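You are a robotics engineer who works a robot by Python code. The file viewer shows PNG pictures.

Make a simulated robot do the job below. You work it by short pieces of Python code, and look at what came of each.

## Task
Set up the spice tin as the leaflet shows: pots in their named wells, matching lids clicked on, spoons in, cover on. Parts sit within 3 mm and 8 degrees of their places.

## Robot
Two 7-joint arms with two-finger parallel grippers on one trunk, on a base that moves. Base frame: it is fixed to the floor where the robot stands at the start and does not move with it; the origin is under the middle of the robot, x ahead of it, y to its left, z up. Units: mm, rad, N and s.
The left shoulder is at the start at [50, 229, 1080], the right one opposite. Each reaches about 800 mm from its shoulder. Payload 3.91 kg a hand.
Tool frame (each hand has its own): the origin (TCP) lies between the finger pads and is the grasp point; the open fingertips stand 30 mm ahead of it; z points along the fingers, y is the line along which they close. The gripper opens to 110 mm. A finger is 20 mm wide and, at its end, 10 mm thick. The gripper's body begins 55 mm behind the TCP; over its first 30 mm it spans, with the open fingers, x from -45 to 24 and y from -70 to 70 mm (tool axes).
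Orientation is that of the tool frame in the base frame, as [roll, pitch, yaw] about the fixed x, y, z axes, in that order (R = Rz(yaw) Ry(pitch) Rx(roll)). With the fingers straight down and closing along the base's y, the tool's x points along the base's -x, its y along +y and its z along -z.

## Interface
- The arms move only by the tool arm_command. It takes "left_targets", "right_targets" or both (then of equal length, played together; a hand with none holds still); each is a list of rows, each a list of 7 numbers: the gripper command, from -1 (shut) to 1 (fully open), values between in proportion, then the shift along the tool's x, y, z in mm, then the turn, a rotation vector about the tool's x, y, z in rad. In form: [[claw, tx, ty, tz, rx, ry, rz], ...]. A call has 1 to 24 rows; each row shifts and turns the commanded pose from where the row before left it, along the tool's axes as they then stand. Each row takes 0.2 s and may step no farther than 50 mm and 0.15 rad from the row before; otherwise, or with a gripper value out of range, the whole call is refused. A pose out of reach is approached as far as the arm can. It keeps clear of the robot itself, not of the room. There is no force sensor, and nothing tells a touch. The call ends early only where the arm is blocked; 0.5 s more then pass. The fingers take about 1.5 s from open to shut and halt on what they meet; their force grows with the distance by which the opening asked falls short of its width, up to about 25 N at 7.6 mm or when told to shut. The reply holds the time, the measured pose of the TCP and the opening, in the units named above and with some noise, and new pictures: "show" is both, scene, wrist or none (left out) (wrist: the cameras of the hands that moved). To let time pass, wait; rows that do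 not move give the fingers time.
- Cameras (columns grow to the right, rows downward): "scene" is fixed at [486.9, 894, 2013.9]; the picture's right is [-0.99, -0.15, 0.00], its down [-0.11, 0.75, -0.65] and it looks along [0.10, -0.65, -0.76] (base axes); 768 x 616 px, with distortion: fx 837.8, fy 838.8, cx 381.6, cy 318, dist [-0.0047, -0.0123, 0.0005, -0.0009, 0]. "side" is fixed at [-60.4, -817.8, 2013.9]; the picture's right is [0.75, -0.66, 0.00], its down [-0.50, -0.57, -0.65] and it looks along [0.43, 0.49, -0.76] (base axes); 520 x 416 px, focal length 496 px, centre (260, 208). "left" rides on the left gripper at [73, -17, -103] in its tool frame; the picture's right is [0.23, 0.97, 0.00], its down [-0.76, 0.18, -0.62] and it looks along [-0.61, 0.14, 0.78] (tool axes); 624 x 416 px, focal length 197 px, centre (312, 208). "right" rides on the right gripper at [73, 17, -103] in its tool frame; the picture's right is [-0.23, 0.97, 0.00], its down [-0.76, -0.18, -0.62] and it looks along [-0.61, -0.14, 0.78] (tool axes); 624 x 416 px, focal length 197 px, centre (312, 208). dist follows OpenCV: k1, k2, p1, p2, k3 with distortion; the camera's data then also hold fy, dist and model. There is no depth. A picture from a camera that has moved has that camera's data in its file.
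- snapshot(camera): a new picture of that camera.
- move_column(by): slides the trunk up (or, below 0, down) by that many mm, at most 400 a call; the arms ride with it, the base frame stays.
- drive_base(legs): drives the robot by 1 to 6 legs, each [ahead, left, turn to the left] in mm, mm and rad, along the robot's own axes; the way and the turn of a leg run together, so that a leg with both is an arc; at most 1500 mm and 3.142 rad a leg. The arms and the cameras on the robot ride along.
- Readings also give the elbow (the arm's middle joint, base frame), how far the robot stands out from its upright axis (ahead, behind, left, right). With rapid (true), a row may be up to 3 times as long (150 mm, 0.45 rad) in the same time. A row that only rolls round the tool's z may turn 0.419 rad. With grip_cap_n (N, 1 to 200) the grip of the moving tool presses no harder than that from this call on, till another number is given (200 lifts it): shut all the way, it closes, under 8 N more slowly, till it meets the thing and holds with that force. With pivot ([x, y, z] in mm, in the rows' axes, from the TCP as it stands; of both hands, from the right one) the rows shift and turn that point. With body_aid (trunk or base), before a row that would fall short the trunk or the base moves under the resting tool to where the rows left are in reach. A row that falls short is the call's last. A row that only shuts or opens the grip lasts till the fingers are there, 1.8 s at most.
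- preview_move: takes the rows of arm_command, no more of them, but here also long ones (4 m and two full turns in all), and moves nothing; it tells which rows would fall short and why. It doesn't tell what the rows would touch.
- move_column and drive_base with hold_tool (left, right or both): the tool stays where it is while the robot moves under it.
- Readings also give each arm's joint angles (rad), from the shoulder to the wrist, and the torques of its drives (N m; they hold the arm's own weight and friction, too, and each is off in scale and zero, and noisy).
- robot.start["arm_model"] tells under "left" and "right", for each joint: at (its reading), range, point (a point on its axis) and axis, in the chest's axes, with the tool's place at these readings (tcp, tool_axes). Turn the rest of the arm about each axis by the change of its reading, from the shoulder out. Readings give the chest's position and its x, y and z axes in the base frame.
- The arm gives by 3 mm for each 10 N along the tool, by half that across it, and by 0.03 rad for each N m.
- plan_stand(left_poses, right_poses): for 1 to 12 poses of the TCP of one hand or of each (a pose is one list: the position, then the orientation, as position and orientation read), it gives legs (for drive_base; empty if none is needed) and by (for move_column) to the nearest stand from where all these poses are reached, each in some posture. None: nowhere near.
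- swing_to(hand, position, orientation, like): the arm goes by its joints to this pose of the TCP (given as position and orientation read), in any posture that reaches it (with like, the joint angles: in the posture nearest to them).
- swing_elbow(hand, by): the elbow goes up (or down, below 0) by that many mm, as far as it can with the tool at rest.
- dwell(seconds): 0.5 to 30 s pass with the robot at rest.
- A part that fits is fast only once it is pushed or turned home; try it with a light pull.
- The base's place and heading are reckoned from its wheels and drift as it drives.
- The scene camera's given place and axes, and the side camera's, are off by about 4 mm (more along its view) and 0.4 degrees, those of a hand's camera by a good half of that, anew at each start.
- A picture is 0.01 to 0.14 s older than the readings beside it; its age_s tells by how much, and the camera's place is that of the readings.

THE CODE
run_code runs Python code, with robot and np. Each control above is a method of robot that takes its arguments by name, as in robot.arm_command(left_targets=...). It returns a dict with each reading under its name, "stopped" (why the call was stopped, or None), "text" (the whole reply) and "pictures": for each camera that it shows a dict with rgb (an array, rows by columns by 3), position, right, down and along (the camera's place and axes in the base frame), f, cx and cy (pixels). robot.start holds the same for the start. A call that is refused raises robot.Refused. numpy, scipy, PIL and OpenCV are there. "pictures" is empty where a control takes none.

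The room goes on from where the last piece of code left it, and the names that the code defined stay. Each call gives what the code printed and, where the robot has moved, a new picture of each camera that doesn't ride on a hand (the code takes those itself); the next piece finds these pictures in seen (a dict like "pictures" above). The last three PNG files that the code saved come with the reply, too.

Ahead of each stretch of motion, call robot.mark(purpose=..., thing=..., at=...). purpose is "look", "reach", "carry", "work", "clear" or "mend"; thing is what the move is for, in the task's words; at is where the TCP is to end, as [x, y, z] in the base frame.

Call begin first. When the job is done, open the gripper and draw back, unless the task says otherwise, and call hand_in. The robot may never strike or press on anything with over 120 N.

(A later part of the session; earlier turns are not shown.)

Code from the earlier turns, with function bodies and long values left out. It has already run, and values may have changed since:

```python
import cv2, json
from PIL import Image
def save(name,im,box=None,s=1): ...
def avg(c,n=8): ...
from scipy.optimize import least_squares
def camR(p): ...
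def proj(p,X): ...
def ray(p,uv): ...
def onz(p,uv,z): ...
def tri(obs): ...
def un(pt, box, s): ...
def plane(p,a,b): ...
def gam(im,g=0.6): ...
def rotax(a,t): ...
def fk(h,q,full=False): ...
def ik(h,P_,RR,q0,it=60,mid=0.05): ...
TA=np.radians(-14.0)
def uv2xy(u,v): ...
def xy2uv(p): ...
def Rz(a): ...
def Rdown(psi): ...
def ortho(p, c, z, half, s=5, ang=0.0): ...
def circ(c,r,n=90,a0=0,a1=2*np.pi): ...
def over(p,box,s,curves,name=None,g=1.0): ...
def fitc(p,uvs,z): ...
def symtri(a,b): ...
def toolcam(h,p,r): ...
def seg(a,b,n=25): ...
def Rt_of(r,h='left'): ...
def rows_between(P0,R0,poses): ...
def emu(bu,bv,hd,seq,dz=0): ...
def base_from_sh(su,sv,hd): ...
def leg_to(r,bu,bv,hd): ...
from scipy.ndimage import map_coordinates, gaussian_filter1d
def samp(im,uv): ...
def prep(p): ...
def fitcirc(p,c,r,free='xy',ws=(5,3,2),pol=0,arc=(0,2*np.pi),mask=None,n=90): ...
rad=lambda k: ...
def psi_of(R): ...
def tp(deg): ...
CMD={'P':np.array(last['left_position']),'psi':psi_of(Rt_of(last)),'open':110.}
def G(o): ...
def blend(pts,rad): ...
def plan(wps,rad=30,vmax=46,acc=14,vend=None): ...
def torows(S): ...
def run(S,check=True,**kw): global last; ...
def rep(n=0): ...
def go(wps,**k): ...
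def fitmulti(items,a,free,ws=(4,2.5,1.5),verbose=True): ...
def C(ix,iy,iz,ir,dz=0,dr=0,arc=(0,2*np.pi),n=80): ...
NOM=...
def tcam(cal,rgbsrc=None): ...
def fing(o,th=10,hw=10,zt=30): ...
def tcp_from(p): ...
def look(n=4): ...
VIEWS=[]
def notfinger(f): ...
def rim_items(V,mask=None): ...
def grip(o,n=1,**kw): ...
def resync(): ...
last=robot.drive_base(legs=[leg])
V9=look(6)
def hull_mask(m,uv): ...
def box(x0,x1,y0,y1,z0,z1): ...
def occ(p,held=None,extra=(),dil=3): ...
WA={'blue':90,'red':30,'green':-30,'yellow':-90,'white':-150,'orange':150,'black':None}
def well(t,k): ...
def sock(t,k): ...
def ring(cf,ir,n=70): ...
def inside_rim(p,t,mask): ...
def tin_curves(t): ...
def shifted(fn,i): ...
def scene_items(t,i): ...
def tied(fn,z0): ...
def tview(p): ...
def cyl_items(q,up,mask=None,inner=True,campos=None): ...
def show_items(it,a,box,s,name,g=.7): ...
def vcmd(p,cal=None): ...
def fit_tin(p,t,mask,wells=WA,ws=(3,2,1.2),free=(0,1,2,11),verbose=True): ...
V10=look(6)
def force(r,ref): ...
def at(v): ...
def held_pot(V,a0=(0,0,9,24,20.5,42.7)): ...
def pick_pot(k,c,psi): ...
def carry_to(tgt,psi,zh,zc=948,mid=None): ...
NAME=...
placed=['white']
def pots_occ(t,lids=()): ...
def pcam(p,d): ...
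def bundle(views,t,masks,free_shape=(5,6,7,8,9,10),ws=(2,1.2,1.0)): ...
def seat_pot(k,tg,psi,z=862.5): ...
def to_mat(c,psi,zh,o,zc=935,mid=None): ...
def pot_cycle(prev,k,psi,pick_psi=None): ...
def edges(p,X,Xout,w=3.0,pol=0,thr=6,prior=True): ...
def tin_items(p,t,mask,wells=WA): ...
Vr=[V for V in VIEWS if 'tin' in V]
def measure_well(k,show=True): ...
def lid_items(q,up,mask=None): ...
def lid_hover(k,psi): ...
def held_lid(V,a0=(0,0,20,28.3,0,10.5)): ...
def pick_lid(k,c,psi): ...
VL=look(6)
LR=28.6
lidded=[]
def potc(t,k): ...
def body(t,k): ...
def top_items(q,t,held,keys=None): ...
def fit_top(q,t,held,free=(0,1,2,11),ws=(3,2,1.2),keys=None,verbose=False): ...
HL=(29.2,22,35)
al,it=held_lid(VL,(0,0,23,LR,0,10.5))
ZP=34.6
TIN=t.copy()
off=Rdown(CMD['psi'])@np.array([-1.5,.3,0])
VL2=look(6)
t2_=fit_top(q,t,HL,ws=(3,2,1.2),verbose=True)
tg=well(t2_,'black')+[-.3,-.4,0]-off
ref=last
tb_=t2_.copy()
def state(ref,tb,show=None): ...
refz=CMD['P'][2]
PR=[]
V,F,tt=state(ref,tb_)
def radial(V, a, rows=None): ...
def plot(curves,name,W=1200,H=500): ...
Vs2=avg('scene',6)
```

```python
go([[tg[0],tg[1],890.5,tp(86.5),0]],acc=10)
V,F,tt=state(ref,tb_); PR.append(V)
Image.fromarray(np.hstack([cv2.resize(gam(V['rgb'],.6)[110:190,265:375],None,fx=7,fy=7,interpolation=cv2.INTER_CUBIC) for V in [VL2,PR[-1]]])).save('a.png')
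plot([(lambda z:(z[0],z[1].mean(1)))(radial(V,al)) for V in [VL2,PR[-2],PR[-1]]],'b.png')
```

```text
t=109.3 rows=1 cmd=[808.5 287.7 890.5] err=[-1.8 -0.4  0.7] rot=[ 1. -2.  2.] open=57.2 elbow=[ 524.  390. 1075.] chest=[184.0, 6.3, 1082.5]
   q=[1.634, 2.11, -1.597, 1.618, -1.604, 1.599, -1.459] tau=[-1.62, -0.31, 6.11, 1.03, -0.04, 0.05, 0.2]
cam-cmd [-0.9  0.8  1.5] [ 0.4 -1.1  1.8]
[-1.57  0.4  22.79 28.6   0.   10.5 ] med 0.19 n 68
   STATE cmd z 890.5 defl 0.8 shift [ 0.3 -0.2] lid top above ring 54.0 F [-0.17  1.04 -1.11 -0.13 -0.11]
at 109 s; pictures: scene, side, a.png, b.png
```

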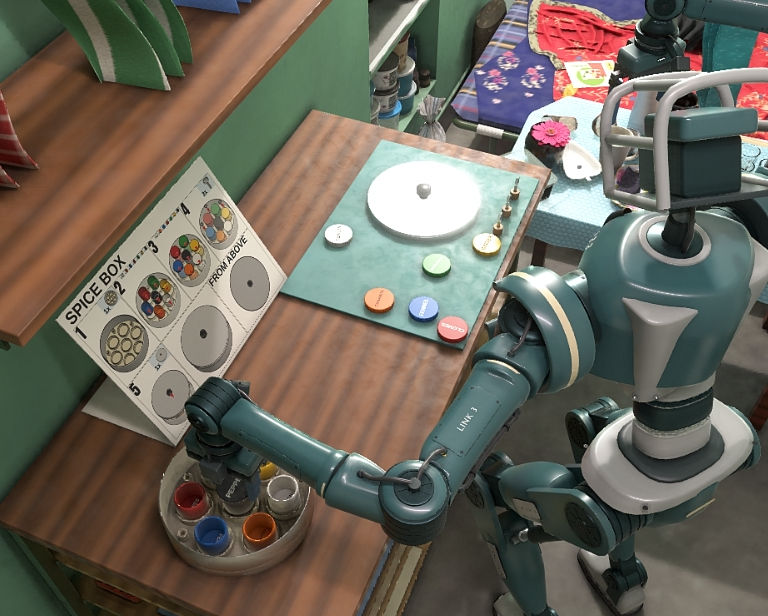

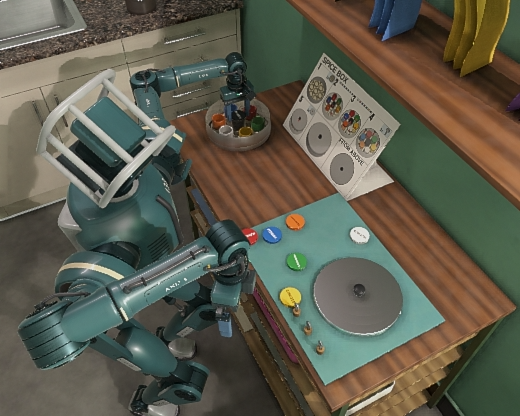

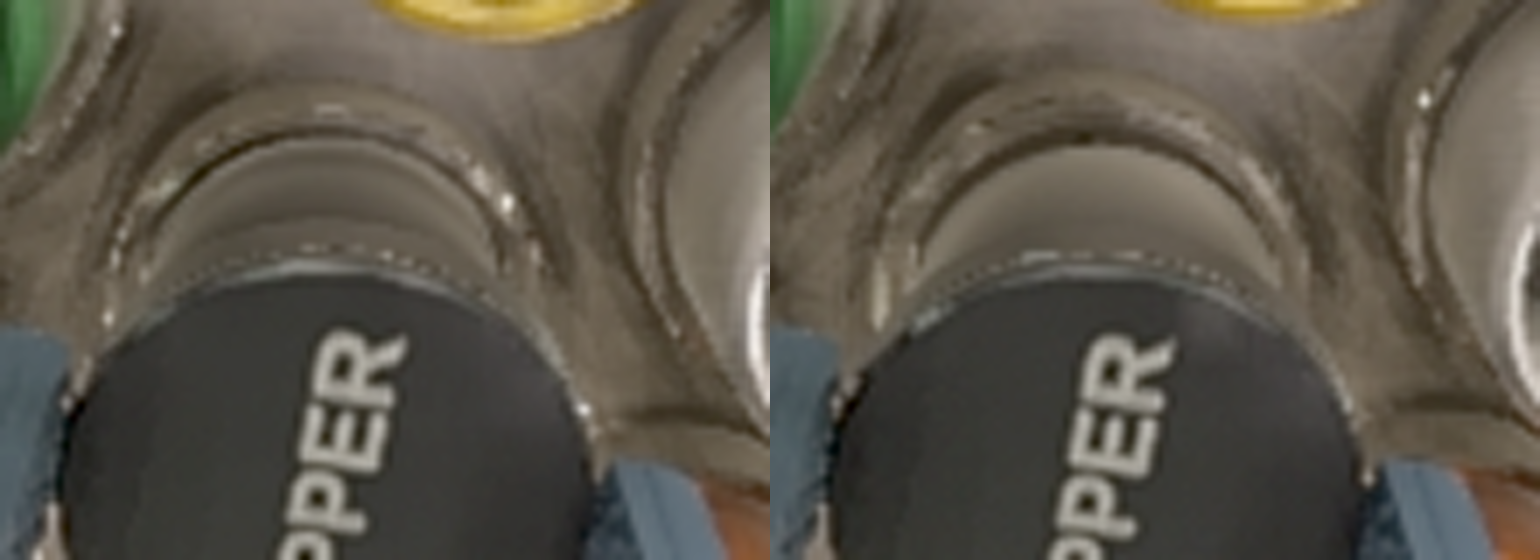

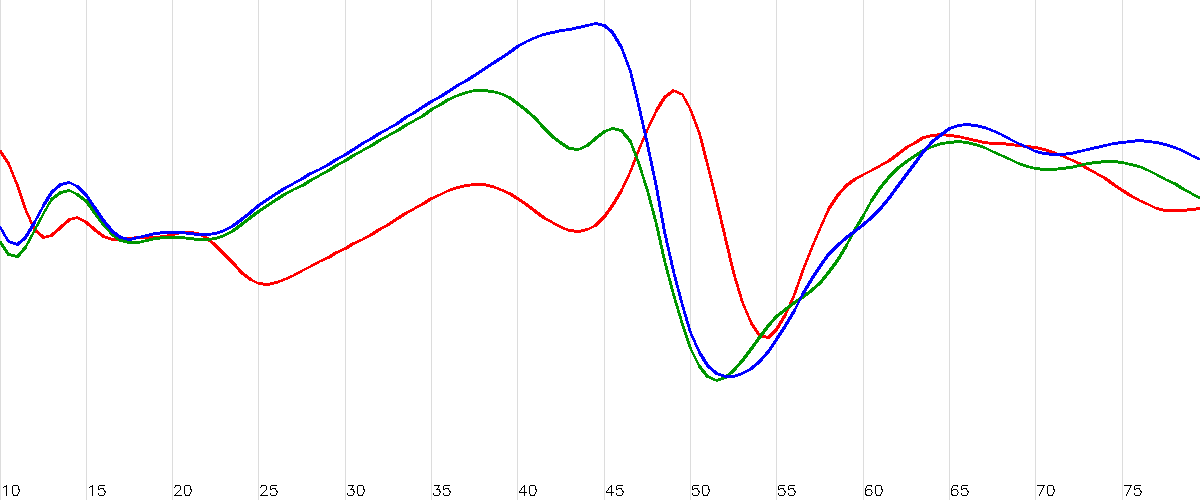

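```python
go([[tg[0],tg[1],872.5,tp(86.5),0]],acc=7)
V,F,tt=state(ref,tb_)
assert F[2]<14 and last['left_position'][2]<877.5
ZL=37.5
robot.mark(purpose='clear',thing='black PEPPER lid',at=at([*CMD['P'][:2],915])); grip(64); lidded.append('black')
c=lid_hover('yellow',tp(86.5))
Vs=avg('scene',6); save('a.png',Vs['rgb'],(150,410,325,585),5)
```

```text
t=110.4 rows=3 cmd=[808.5 287.7 872.5] err=[ 0.2 -0.6  2.5] rot=[-0. -1.  5.] open=57.2 elbow=[ 526.  391. 1069.] chest=[182.2, 5.1, 1080.9]
   q=[1.635, 2.107, -1.641, 1.609, -1.606, 1.557, -1.463] tau=[-1.39, -1.2, 4.72, 0.57, -0.07, -0.21, 0.16]
cam-cmd [0.8 2.4 2. ] [ 0.5 -2.3  3.1]
[-1.77  0.39 23.08 28.6   0.   10.5 ] med 0.19 n 70
   STATE cmd z 872.5 defl 2.1 shift [-0.5 -0.6] lid top above ring 37.0 F [-2.24 -1.1   4.06  0.12 -0.27]
t=110.9 rows=1 cmd=[808.5 287.7 872.5] err=[0.6 0.4 0.6] rot=[0. 1. 5.] open=64.1 elbow=[ 524.  390. 1069.] chest=[182.6, 5.2, 1080.8]
   q=[1.637, 2.107, -1.648, 1.611, -1.607, 1.552, -1.461] tau=[-0.96, -0.4, 6.08, 1.05, -0.09, 0.03, 0.18]
t=115.7 rows=21 cmd=[ 457.8 -352.4  868. ] err=[ 0.9 -0.2 -1.3] rot=[-1. -2.  1.] open=70.2 elbow=[ 625. -100. 1069.] chest=[183.3, 6.3, 1084.5]
   q=[1.525, 0.232, -1.6, 1.548, -1.616, 1.531, 0.349] tau=[14.35, 0.3, 6.13, 1.29, -0.14, 0.0, 0.2]
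cam-cmd [ 0.5  2.3 -2.7] [-3.8 -2.6  1.2]
[ 456.61 -351.54  819.5    28.3     0.     10.5 ] med 0.33 n 100
[ 456.61 -352.35  820.73   28.3     0.     10.5 ] med 0.14 n 100
at 116 s; pictures: scene, side, c.png, a.png
```

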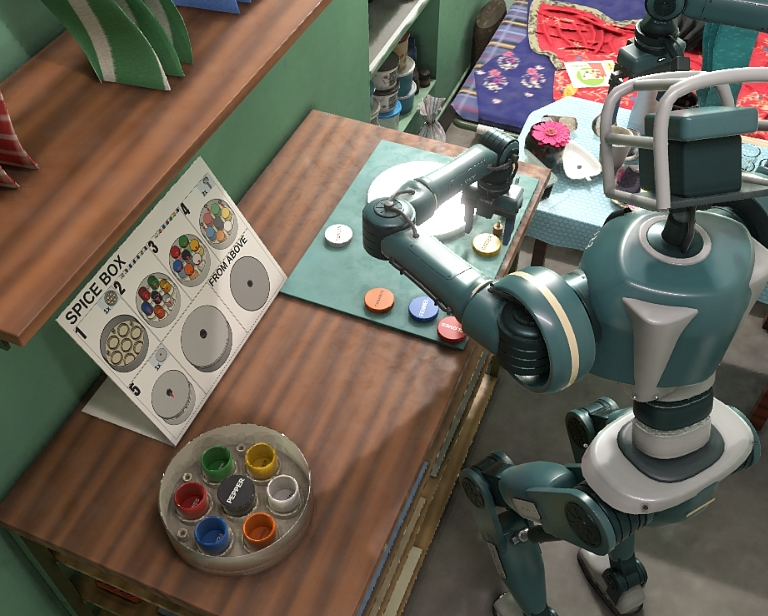

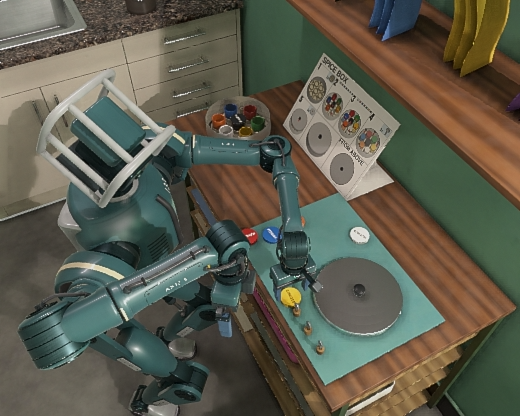

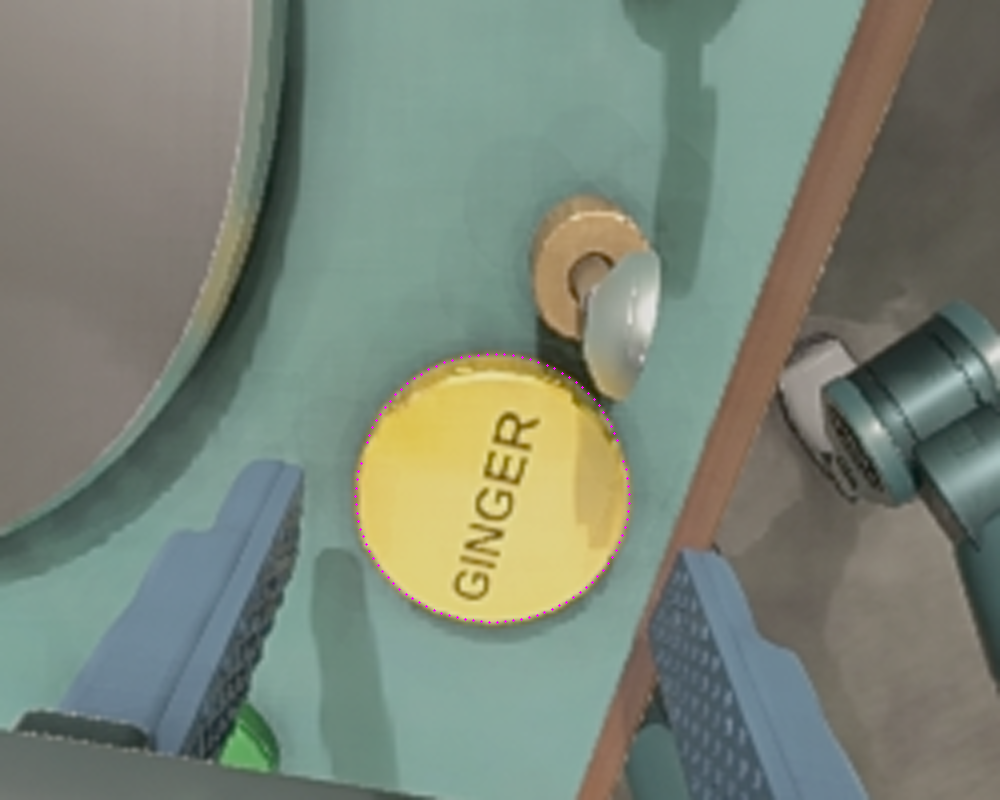

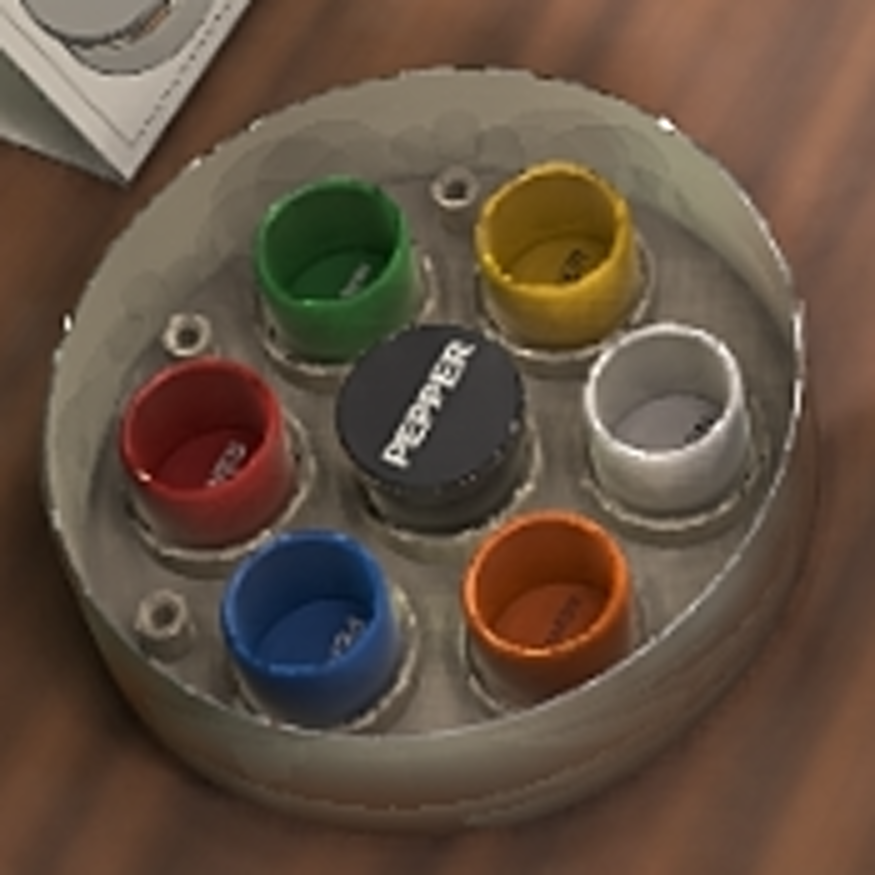

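```python
def tilted(p,rv):
    # camera turned in its mount by rv (tool axes)
    return vcmd(p,np.r_[0,0,0,rv])
data=[]
pl_sav=list(placed); ld_sav=list(lidded)
for V,pl in [(V9,[]),(V10,[]),(Vr[0],['white']),(Vr[1],['white']),(Vr[2],['white','black'])]+[(V,V['placed']) for V in VIEWS if 'placed' in V]+[(VL,None),(VL2,None)]:
    q=vcmd(V); t=V.get('tin',TIN).copy(); lidded[:]=[]
    if pl is None:
        t=fit_top(q,TIN,HL); placed[:]=pl_sav; m=occ(q,HL,pots_occ(t)); its=top_items(q,t,HL)+tin_items(q,t,m)
    else:
        placed[:]=pl; m=occ(q,(24.5,8,58),pots_occ(t)); t=fit_tin(q,t,m,verbose=False); its=tin_items(q,t,m)
    data.append((V,t,its))
placed[:]=pl_sav; lidded[:]=ld_sav
shape=TIN.copy(); fs=[5,6,7,8,9,10]; rv=np.zeros(3); TV=np.array([[t[0],t[1],t[2],t[3]-TIN[3],0,0] for V,t,_ in data])
def mk_t(shape,tv):
    t=shape.copy(); t[:3]=tv[:3]; t[[3,6,9]]+=tv[3]; return t
def camv(V,rv,tv): return tilted(V,rv+np.r_[tv[4:6],0])
for w in [3,2,1.5]:
    E=[]
    for (V,_,its),tv in zip(data,TV):
        q=camv(V,rv,tv); t=mk_t(shape,tv); e=[]
        for _,fn,pol,m in its:
            X,Xo=fn(t); f,nn,st,ok=edges(q,X,Xo,w,pol); ok&=m(f)
            if ok.any(): e.append((fn,f,nn,ok))
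        E.append(e)
    def res(v):
        s=shape.copy(); s[fs]=v[:6]; out=[]
        for (V,_,_),tv,e in zip(data,v[8:].reshape(-1,6),E):
            q=camv(V,np.r_[v[6:8],0],tv); t=mk_t(s,tv); X=np.vstack([fn(t)[0][ok] for fn,f,nn,ok in e])
            out.append(((proj(q,X)-np.vstack([f[ok] for fn,f,nn,ok in e]))*np.vstack([nn[ok] for fn,f,nn,ok in e])).sum(1)); out.append(np.repeat(tv[4:6]/.003*.15,8))
        return np.concatenate(out)
    o=least_squares(res,np.r_[shape[fs],rv[:2],TV.ravel()],loss='soft_l1',f_scale=.3,x_scale=np.r_[np.ones(6),.005,.005,np.tile([1,1,.005,1,.005,.005],len(data))],max_nfev=12)
    shape[fs]=o.x[:6]; rv[:2]=o.x[6:8]; TV=o.x[8:].reshape(-1,6)
print(shape.round(2),(rv*1000).round(1),np.median(np.abs(o.fun)))
for (V,_,_),tv in zip(data,TV): print(V['cmd'].round(),round(np.degrees(V['psi']-TA)),tv[[0,1,3]].round(1),(tv[[2,4,5]]*1000).round(1),'meas-cmd',(V['tcp_cam']-V['cmd']).round(1))
over(camv(data[-2][0],rv,TV[-2]),(140,0,480,260),4,tin_curves(mk_t(shape,TV[-2])),'a.png',g=.7)
over(camv(data[6][0],rv,TV[6]),(140,0,480,260),4,tin_curves(mk_t(shape,TV[6])),'b.png',g=.7)
```

```text
[809.15 288.78  -0.31 814.42  71.88  27.62 862.67 115.45  97.65 819.14   5.66] [-0.2 -6.1  0. ] 0.2647418055053028
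[733. 274. 938.] 26 [810.  289.2   0.3] [-303.7   -2.6    3.1] meas-cmd [0.7 1.6 1.2]
[740. 273. 880.] 26 [810.  289.    0.2] [-305.1   -0.1    2.7] meas-cmd [0.4 0.3 2.1]
[809. 289. 930.] 26 [811.5 287.6   0.9] [-309.6    1.    -3.6] meas-cmd [1.4 2.4 0.4]
[808. 288. 881.] 26 [810.6 288.6   1.2] [-309.7    1.3   -4.1] meas-cmd [0.9 2.  0.7]
[879. 305. 882.] 26 [808.9 287.4  -0.3] [-304.2    0.3   -1.7] meas-cmd [4.1 1.9 1.4]
[786. 219. 882.] 86 [807.8 290.3   1.3] [-304.4   -4.2   -1.4] meas-cmd [ 0.7  3.3 -0. ]
[759. 340. 882.] 146 [806.8 292.1   1.3] [-320.2    5.1   -7.3] meas-cmd [-0.8  1.1 -0.5]
[857. 236. 882.] 146 [806.7 289.3   2.6] [-310.9    1.     0.2] meas-cmd [ 1.   2.8 -1. ]
[829. 357. 882.] 86 [807.2 290.8   0. ] [-307.3   -1.7   -0.2] meas-cmd [1.6 1.9 1.8]
[808. 288. 925.] 86 [808.5 288.8  -0.3] [-310.5   -1.6    7.2] meas-cmd [-0.2  2.3  1.4]
[809. 287. 889.] 86 [809.  289.6   0.2] [-309.9    1.7    6.1] meas-cmd [ 0.4  2.3 -0. ]
at 116 s; pictures: a.png, b.png
```

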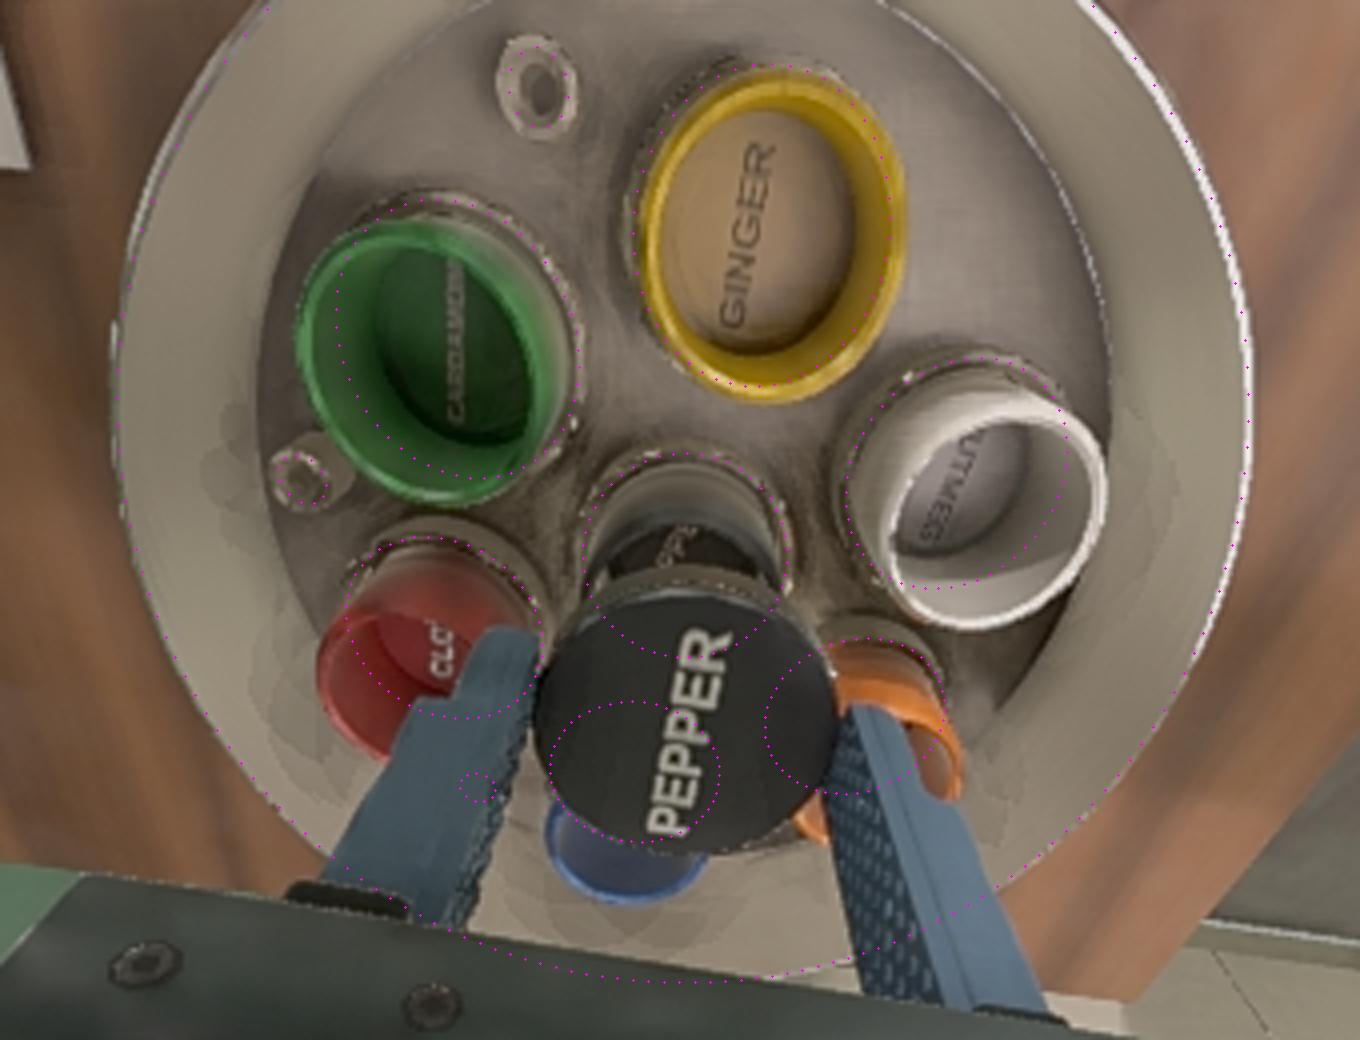

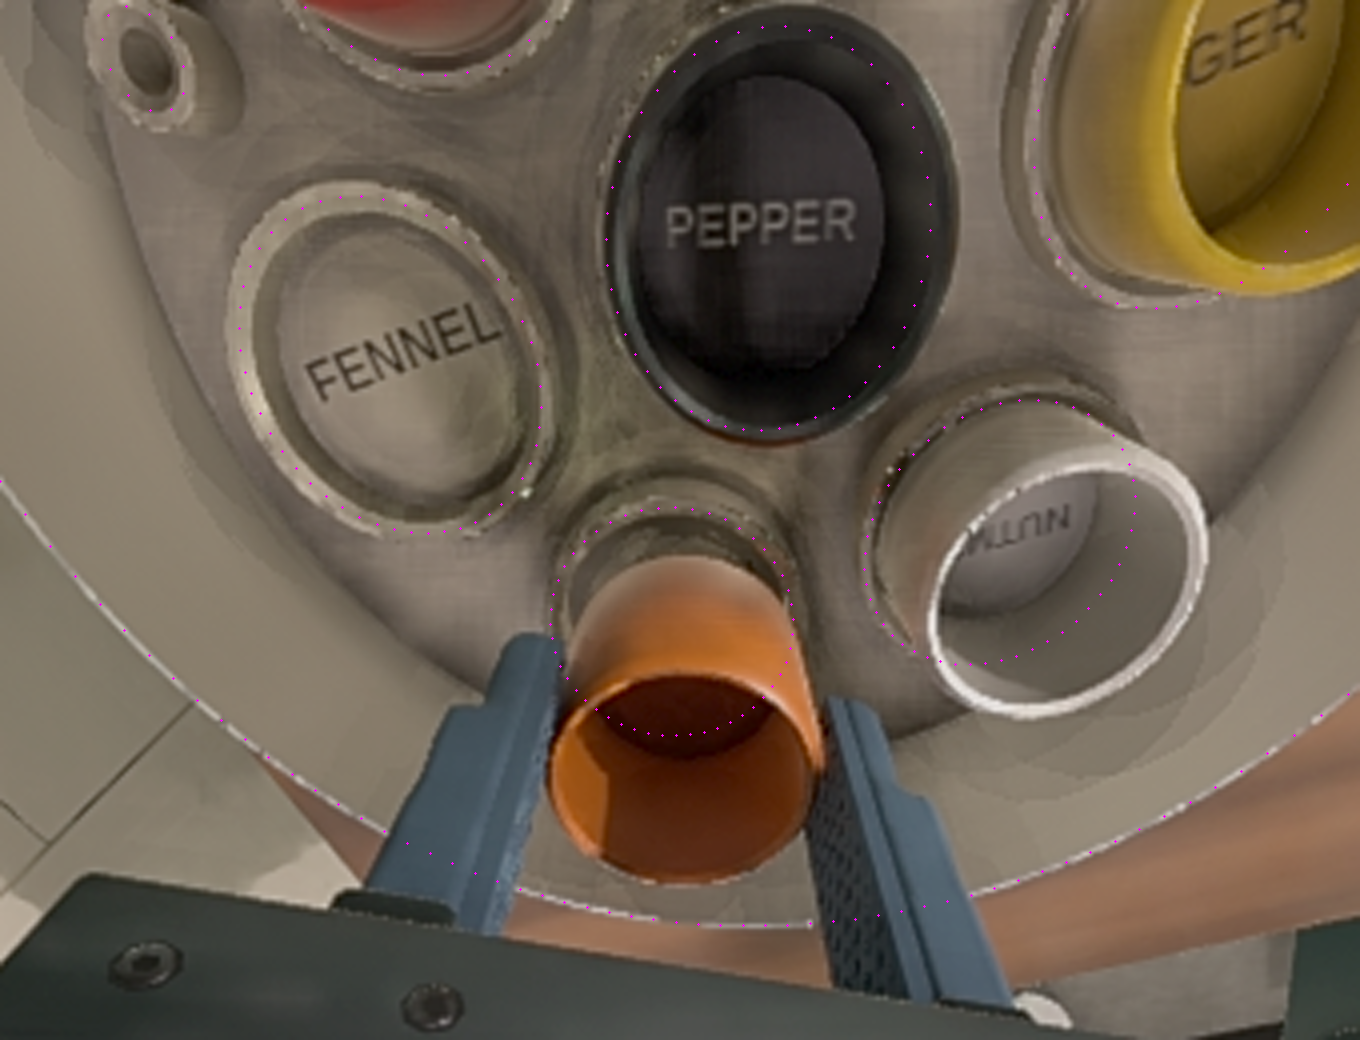

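```python
TIN[6:10]=[TIN[3]+48.0,115.3,97.2,TIN[3]+5.4]; TIN[:3]=[808.6,289.2,-0.308]
def fit_all(q,t,held,free=(0,1,2,11),ws=(3,2,1.2),verbose=False):
    m=occ(q,held,pots_occ_l(t)); its=top_items(q,t,held)+tin_items(q,t,m,wells=[])
    it=[(p,tied(fn,0),pol,mm) for p,fn,pol,mm in its]
    a=fitmulti(it,np.r_[t,0],free,ws=ws,verbose=verbose); t=a[:11].copy(); t[[3,6,9]]+=a[11]; return t,its
def pots_occ_l(t):
    L=[]
    for k in WA:
        w=well(t,k); L.append(np.vstack([circ([w[0],w[1],t[3]-3],24.5,24),circ([w[0],w[1],t[3]+ZP],24.5,24)])); L+=body(t,k)
    return L
def lid_over(k,psi,mid=None):
    global al,tb_,refz,ref,Vh
    w=well(TIN,k)-Rdown(psi)@np.array([-1.5,.3,0]); robot.mark(purpose='carry',thing=NAME[k]+' lid',at=at([w[0],w[1],875]))
    carry_to(w,psi,903,zc=922,mid=mid)
    Vh=look(6); al,it=held_lid(Vh,(-1,0,23.5,LR,0,10.5)); q=vcmd(Vh)
    t,its=fit_all(q,TIN,HL,free=(0,1),ws=(5,3)); t,its=fit_all(q,t,HL,ws=(2.5,1.5,1.2),verbose=True)
    tg=well(t,k)-Rdown(psi)@np.array([al[0]+.3,al[1],0]); print('tin',t[:4].round(3),'delta',(tg-CMD['P']).round(1))
    show_items(its,t,(140,0,480,260),4,'a.png'); tb_=t; ref=last; refz=CMD['P'][2]; Vh['tin2']=t
    return tg
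pick_lid('yellow',c,tp(86.5))
tg=lid_over('yellow',tp(86.5),mid=[720,-40])
```

```text
t=117.0 rows=3 cmd=[ 456.6 -352.4  840.4] err=[-0.   0.2 -0.5] rot=[-1. -2. -1.] open=66.3 elbow=[ 622. -102. 1057.] chest=[183.3, 6.3, 1084.5]
   q=[1.484, 0.227, -1.632, 1.536, -1.656, 1.489, 0.347] tau=[14.25, 0.16, 6.04, 1.41, -0.13, -0.01, 0.21]
force [ 0.3   0.16  0.27 -0.02  0.05]
cam-cmd [ 1.4  1.4 -1.8] [-2.8 -1.7  1.2]
[-0.13  0.26 20.96 28.3   0.   10.5 ] med 0.17 n 94
t=118.0 rows=1 cmd=[ 456.6 -352.4  840.4] err=[-0.   0.3 -0.5] rot=[-1. -2. -1.] open=57.3 elbow=[ 622. -102. 1057.] chest=[183.3, 6.3, 1084.5]
   q=[1.484, 0.227, -1.632, 1.536, -1.656, 1.489, 0.347] tau=[14.08, -0.26, 5.92, 1.09, -0.1, 0.03, 0.18]
t=122.4 rows=20 cmd=[786.6 219.2 903. ] err=[-0.3  1.9 -0.6] rot=[ 3. -1.  0.] open=57.3 elbow=[ 534.  385. 1076.] chest=[183.3, 7.1, 1083.0]
   q=[1.63, 2.072, -1.569, 1.81, -1.59, 1.63, -1.232] tau=[-0.38, -0.41, 6.01, 1.14, -0.11, -0.04, 0.19]
cam-cmd [ 2.3  2.  -0.6] [ 0.3 -2.6 -1.5]
[-0.67  0.29 21.77 28.6   0.   10.5 ] med 0.16 n 76
[807.62 288.13  -0.33 814.42  71.88  27.61 862.42 115.3   97.2  819.82   5.61   2.46] med 0.24 n 114
tin [807.621 288.131  -0.326 816.886] delta [ -1.9   0.4 -86.1]
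at 122 s; pictures: scene, side, a.png
```

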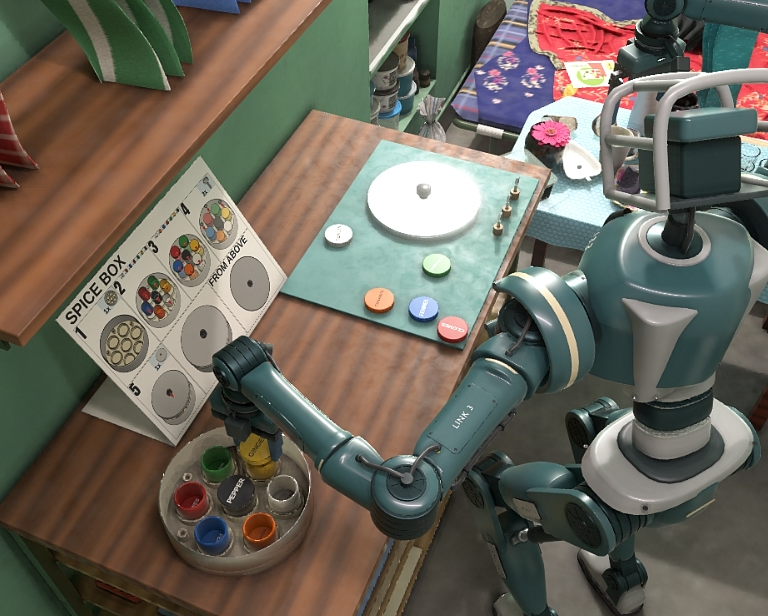

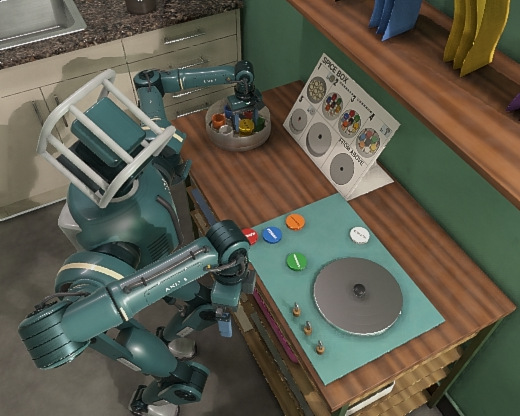

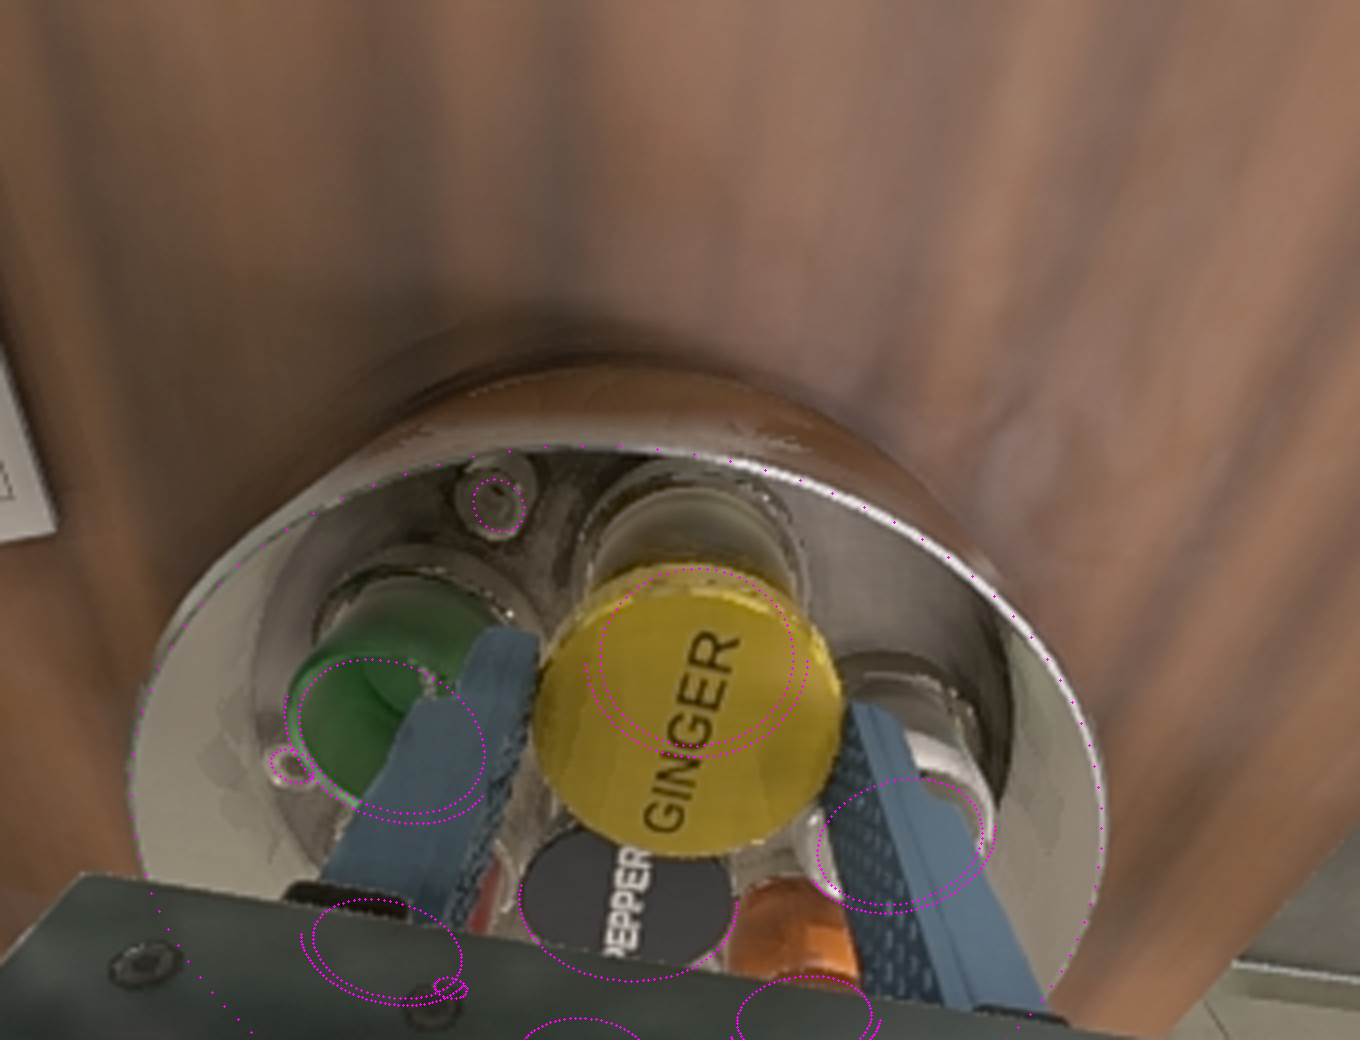

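```python
def foot(q,t,k,held):
    w=well(t,k); cp=q['position']; d=np.arctan2(cp[1]-w[1],cp[0]-w[0]); m=inside_rim(q,t,occ(q,held,dil=1))
    it=[(q,C(0,1,2,3,arc=(d-1.25,d+1.25),n=60),-1,m)]
    return fitmulti(it,[w[0],w[1],t[3]-3,24.0],[0,1],ws=(2.2,1.3)),it
def aim_lid(k,psi,V):
    global al,tb_
    al,it=held_lid(V,(-1,0,23.5,LR,0,10.5)); q=vcmd(V)
    t,its=fit_all(q,TIN,HL,free=(0,1),ws=(5,3)); t,its=fit_all(q,t,HL,free=(0,1,11),ws=(2.5,1.5,1.2),verbose=True)
    f,itf=foot(q,t,k,HL); w=well(t,k); print('foot-lattice',(f[:2]-w[:2]).round(1))
    if np.linalg.norm(f[:2]-w[:2])<2.2: w[:2]=(w[:2]+f[:2])/2
    tg=w-Rdown(psi)@np.array([al[0]+.3,al[1],0]); print('tin',t[:4].round(3),'delta',(tg-CMD['P']).round(1))
    over(q,(170,60,450,260),5,[fn(t)[0] for _,fn,_,_ in its]+[(itf[0][1](f)[0],(0,255,255))],'a.png',.7); tb_=t; V['tin2']=t
    return tg
print(foot(vcmd(VL2),t2_,'black',HL)[0]-np.r_[well(t2_,'black'),0])
tg=aim_lid('yellow',tp(86.5),Vh)
```

```text
[809.03 288.94 811.56  24.  ] med 0.3 n 52
[ 0.0666361 -0.6682948 -3.        24.       ]
[-0.67  0.29 21.77 28.6   0.   10.5 ] med 0.16 n 76
[807.92 288.37  -0.31 814.42  71.88  27.61 862.42 115.3   97.2  819.82   5.61   0.51] med 0.37 n 110
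[785.92 218.45 811.93  24.  ] med 0.31 n 60
foot-lattice [-0.2 -1.4]
tin [807.923 288.37   -0.308 814.934] delta [ -0.5  -0.5 -88.1]
at 122 s; pictures: a.png
```

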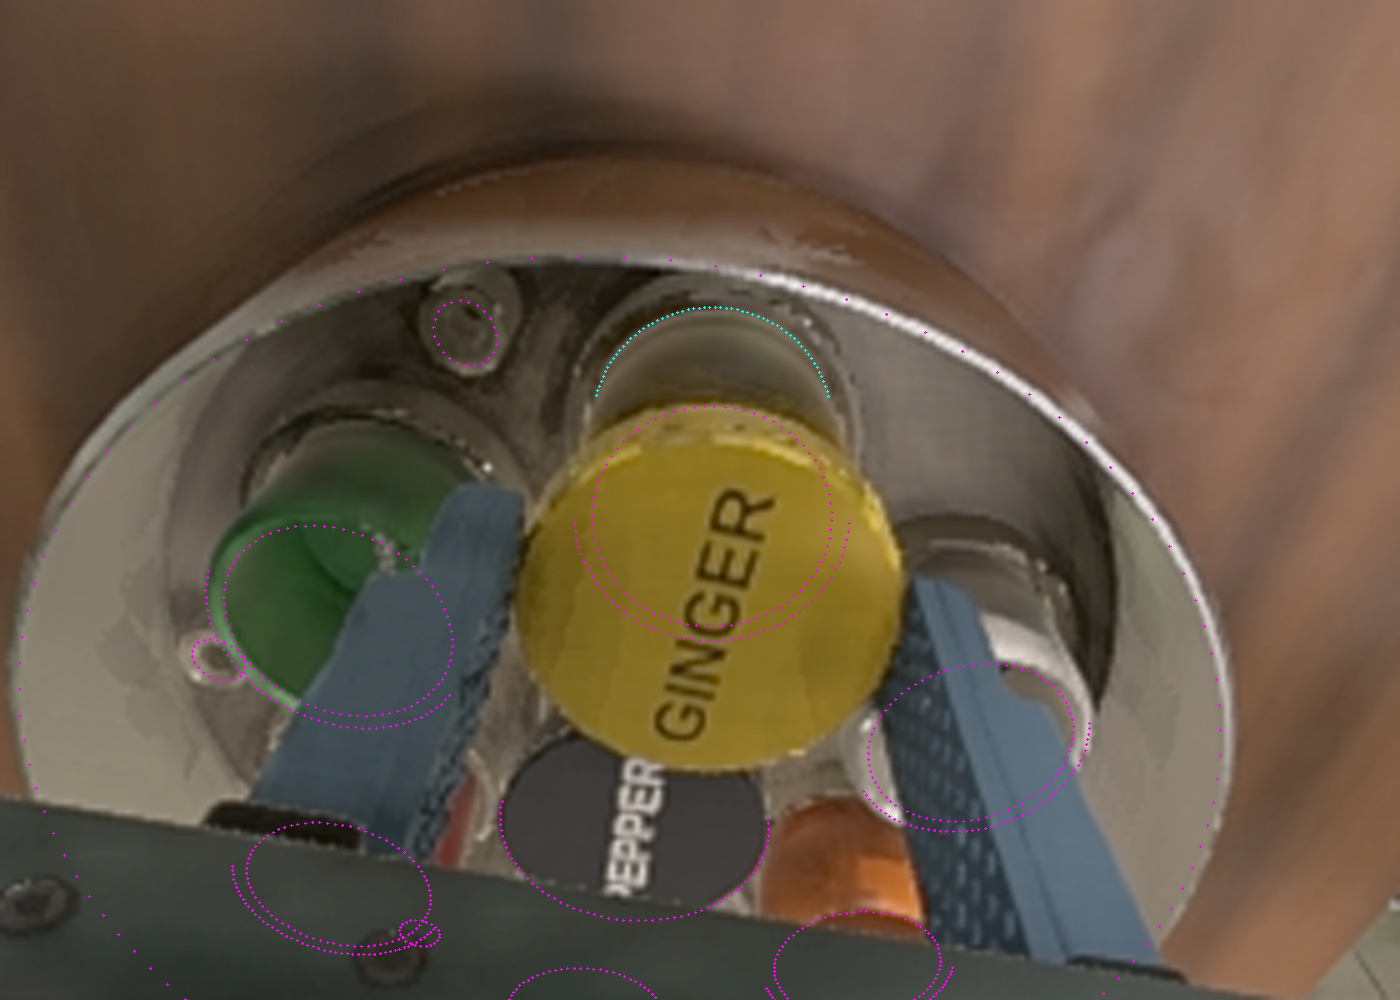

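```python
def state2():
    V=look(3); q=vcmd(V); F=force(last,ref); tt=tb_.copy()
    tt[[3,6,9]]-=(V['tcp_cam'][2]+last['left_position'][2])/2-CMD['P'][2]-((Vh['tcp_cam'][2]+ref['left_position'][2])/2-refz)
    tt,_=fit_all(q,tt,HL,free=(0,1,11),ws=(3,2,1.2)); a,_=held_lid(V,al); top=CMD['P'][2]-a[2]-tt[3]
    print('   STATE cmd z',CMD['P'][2].round(1),'defl',(tb_[3]-tt[3]).round(1),'shift',(tt[:2]-tb_[:2]).round(1),'lid top above ring',top.round(1),'F',F)
    return V,a,top,F
def press_pull(k,tg,psi):
    global zc_
    zc_=tb_[3]+37.8+al[2]
    robot.mark(purpose='work',thing=NAME[k]+' lid',at=at([tg[0],tg[1],zc_]))
    zs=[897,890,884.5,zc_+6,zc_+1.5,zc_-3,zc_-7,zc_-9.5]
    run([[tg[0],tg[1],z,psi,0] if i else [(tg[0]+CMD['P'][0])/2,(tg[1]+CMD['P'][1])/2,z,psi,0] for i,z in enumerate(zs)])
    V1_,a1,top,F=state2()
    if top>39.5: save('b.png',gam(V1_['rgb'],.6),(230,90,410,240),7); raise RuntimeError('lid stands high')
    go([[tg[0],tg[1],zc_+14.5,psi,0]],acc=12)
    V2_,a2,top2,F=state2()
    Image.fromarray(np.hstack([cv2.resize(gam(V['rgb'],.6)[105:200,265:375],None,fx=5,fy=5,interpolation=cv2.INTER_CUBIC) for V in [Vh,V1_,V2_]])).save('b.png')
    plot([(lambda z:(z[0],z[1].mean(1)))(radial(V,a_)) for V,a_ in [(Vh,al),(V1_,a1),(V2_,a2)]],'c.png',900,300)
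    zs,pr=radial(V2_,a2); g=np.gradient(gaussian_filter1d(pr.mean(1),1.5)); sel=(zs>42)&(zs<62)
    print('foot edge at',zs[sel][g[sel].argmin()],'below the lid top; carried = about 47, left behind =',(top2+2.5).round(1))
press_pull('yellow',tg,tp(86.5))
```

```text
t=124.5 rows=8 cmd=[786.2 218.7 865. ] err=[-0.1  0.3  8. ] rot=[ 1. -7.  1.] open=57.4 elbow=[ 539.  384. 1072.] chest=[182.8, 6.4, 1079.9]
   q=[1.614, 2.07, -1.648, 1.813, -1.606, 1.534, -1.223] tau=[-2.32, -0.9, 1.25, 1.13, 0.09, -0.43, 0.16]
cam-cmd [0.8 1.9 8.6] [-0.  -7.5  0.8]
[-0.95  0.21 20.11 28.6   0.   10.5 ] med 0.17 n 73
   STATE cmd z 865.0 defl 10.5 shift [1.1 1.6] lid top above ring 40.5 F [-2.1  -0.16 16.16  0.1   0.03]
Traceback (most recent call last):
  File "code51", line 22, in <module>
    press_pull('yellow',tg,tp(86.5))
    ~~~~~~~~~~^^^^^^^^^^^^^^^^^^^^^^
  File "code51", line 15, in press_pull
    if top>39.5: save('b.png',gam(V1_['rgb'],.6),(230,90,410,240),7); raise RuntimeError('lid stands high')
                                                                      ^^^^^^^^^^^^^^^^^^^^^^^^^^^^^^^^^^^^^
RuntimeError: lid stands high
at 124 s; pictures: scene, side, b.png
```

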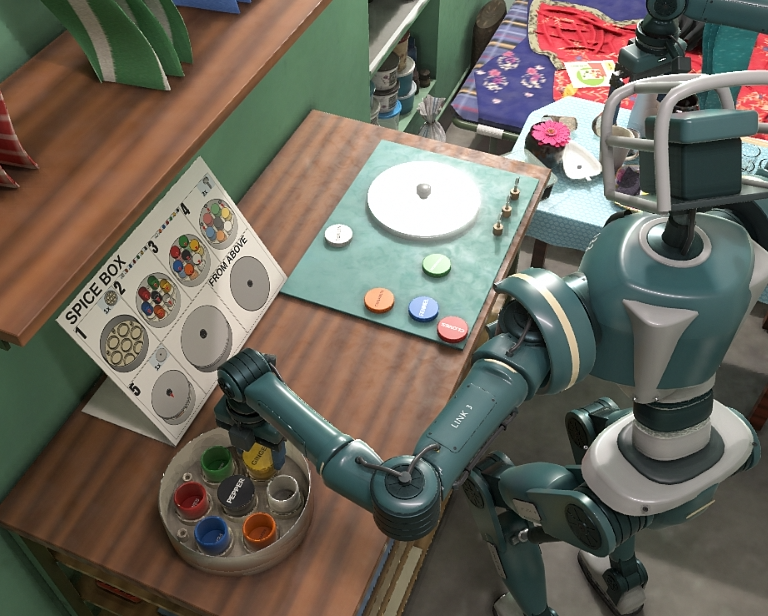

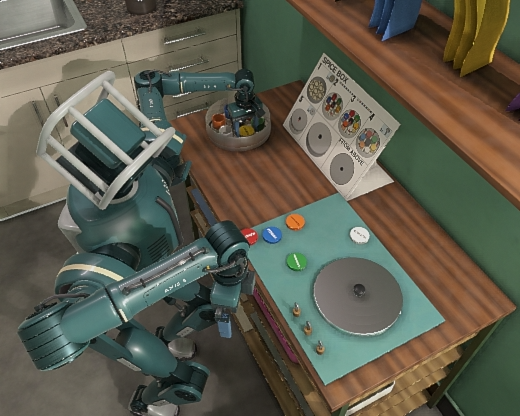

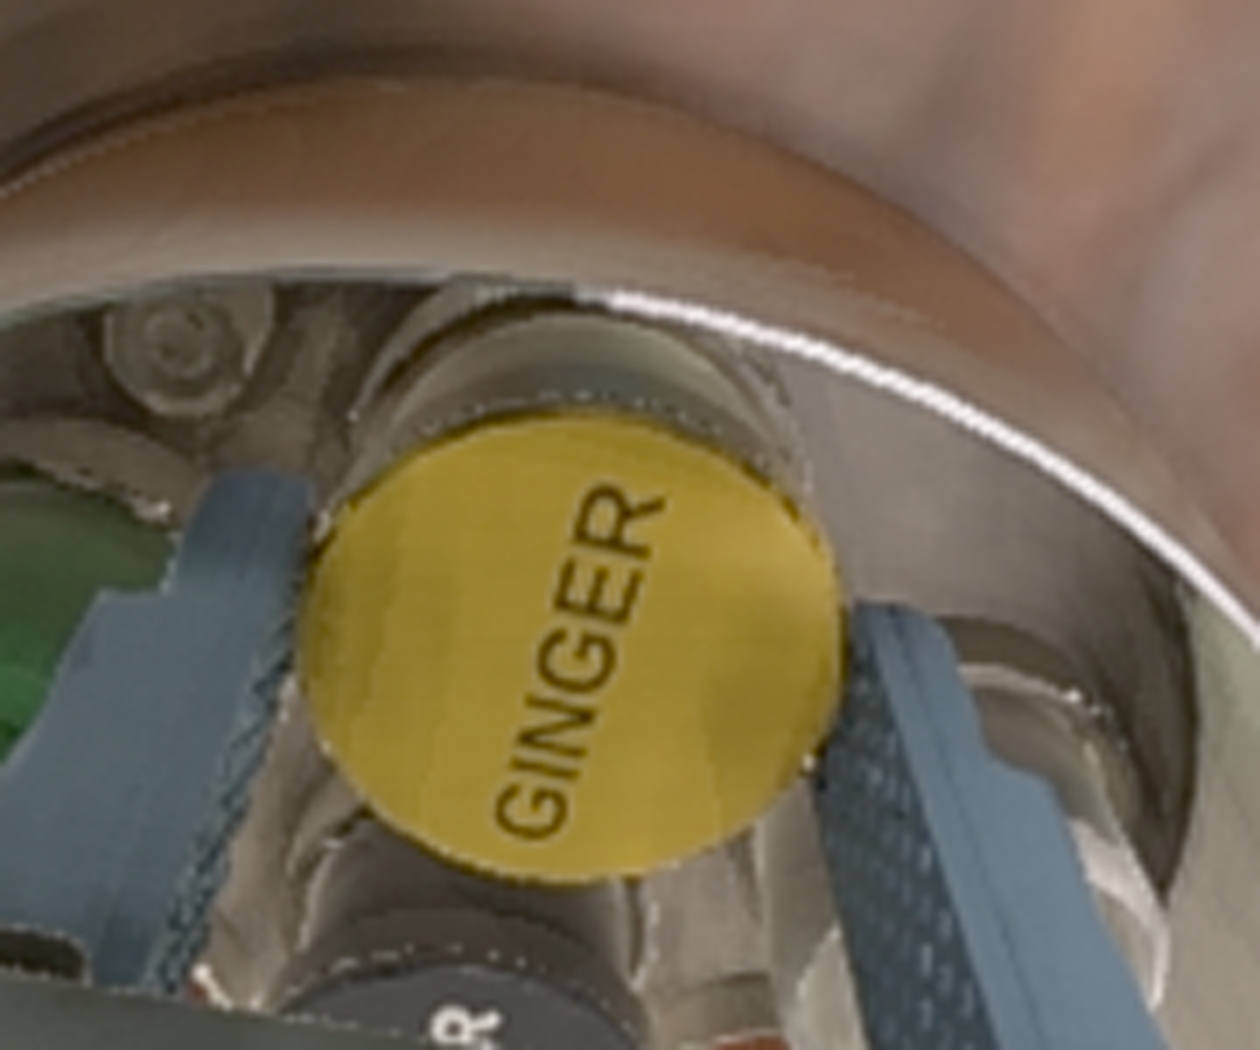

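```python
def pull(k,tg,psi,V1_,a1):
    go([[tg[0],tg[1],zc_+14.5,psi,0]],acc=12)
    V2_,a2,top2,F=state2()
    Image.fromarray(np.hstack([cv2.resize(gam(V['rgb'],.6)[105:200,265:375],None,fx=5,fy=5,interpolation=cv2.INTER_CUBIC) for V in [Vh,V1_,V2_]])).save('b.png')
    plot([(lambda z:(z[0],z[1].mean(1)))(radial(V,a_)) for V,a_ in [(Vh,al),(V1_,a1),(V2_,a2)]],'c.png',900,300)
    zs,pr=radial(V2_,a2); g=np.gradient(gaussian_filter1d(pr.mean(1),1.5)); sel=(zs>42)&(zs<62)
    print('foot edge at',zs[sel][g[sel].argmin()],'below the lid top; carried = about 47, left behind =',(top2+2.5).round(1))
def press_pull(k,tg,psi):
    global zc_
    zc_=tb_[3]+37.8+al[2]
    robot.mark(purpose='work',thing=NAME[k]+' lid',at=at([tg[0],tg[1],zc_]))
    zs=[897,890,884.5,zc_+6,zc_+1.5,zc_-3,zc_-7,zc_-9.5]
    run([[tg[0],tg[1],z,psi,0] if i else [(tg[0]+CMD['P'][0])/2,(tg[1]+CMD['P'][1])/2,z,psi,0] for i,z in enumerate(zs)])
    V1_,a1,top,F=state2(); ztop=(V1_['tcp_cam'][2]+last['left_position'][2])/2-a1[2]; print('lid top z',ztop.round(1))
    if ztop>855.3: save('b.png',gam(V1_['rgb'],.6),(230,90,410,240),7); raise RuntimeError('lid stands high')
    pull(k,tg,psi,V1_,a1)
V1_=VIEWS[-1]; a1,_=held_lid(V1_,al)
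pull('yellow',tg,tp(86.5),V1_,a1)
```

```text
[-0.95  0.21 20.11 28.6   0.   10.5 ] med 0.17 n 73
t=125.3 rows=3 cmd=[786.2 218.7 889. ] err=[ 0.7  0.5 -0.1] rot=[ 2. -1. -1.] open=57.3 elbow=[ 536.  385. 1073.] chest=[182.9, 4.7, 1080.1]
   q=[1.606, 2.07, -1.59, 1.815, -1.587, 1.587, -1.223] tau=[-0.81, -0.96, 6.05, 0.85, -0.07, 0.07, 0.23]
cam-cmd [ 1.7  0.8 -0.7] [ 1.5 -2.3  0.8]
[-0.73  0.15 19.7  28.6   0.   10.5 ] med 0.19 n 75
   STATE cmd z 889.0 defl -0.8 shift [-0.4  1.8] lid top above ring 53.6 F [-0.7  -0.65 -0.37  0.18 -0.22]
foot edge at 49.0 below the lid top; carried = about 47, left behind = 56.1
at 125 s; pictures: scene, side, b.png, c.png
```

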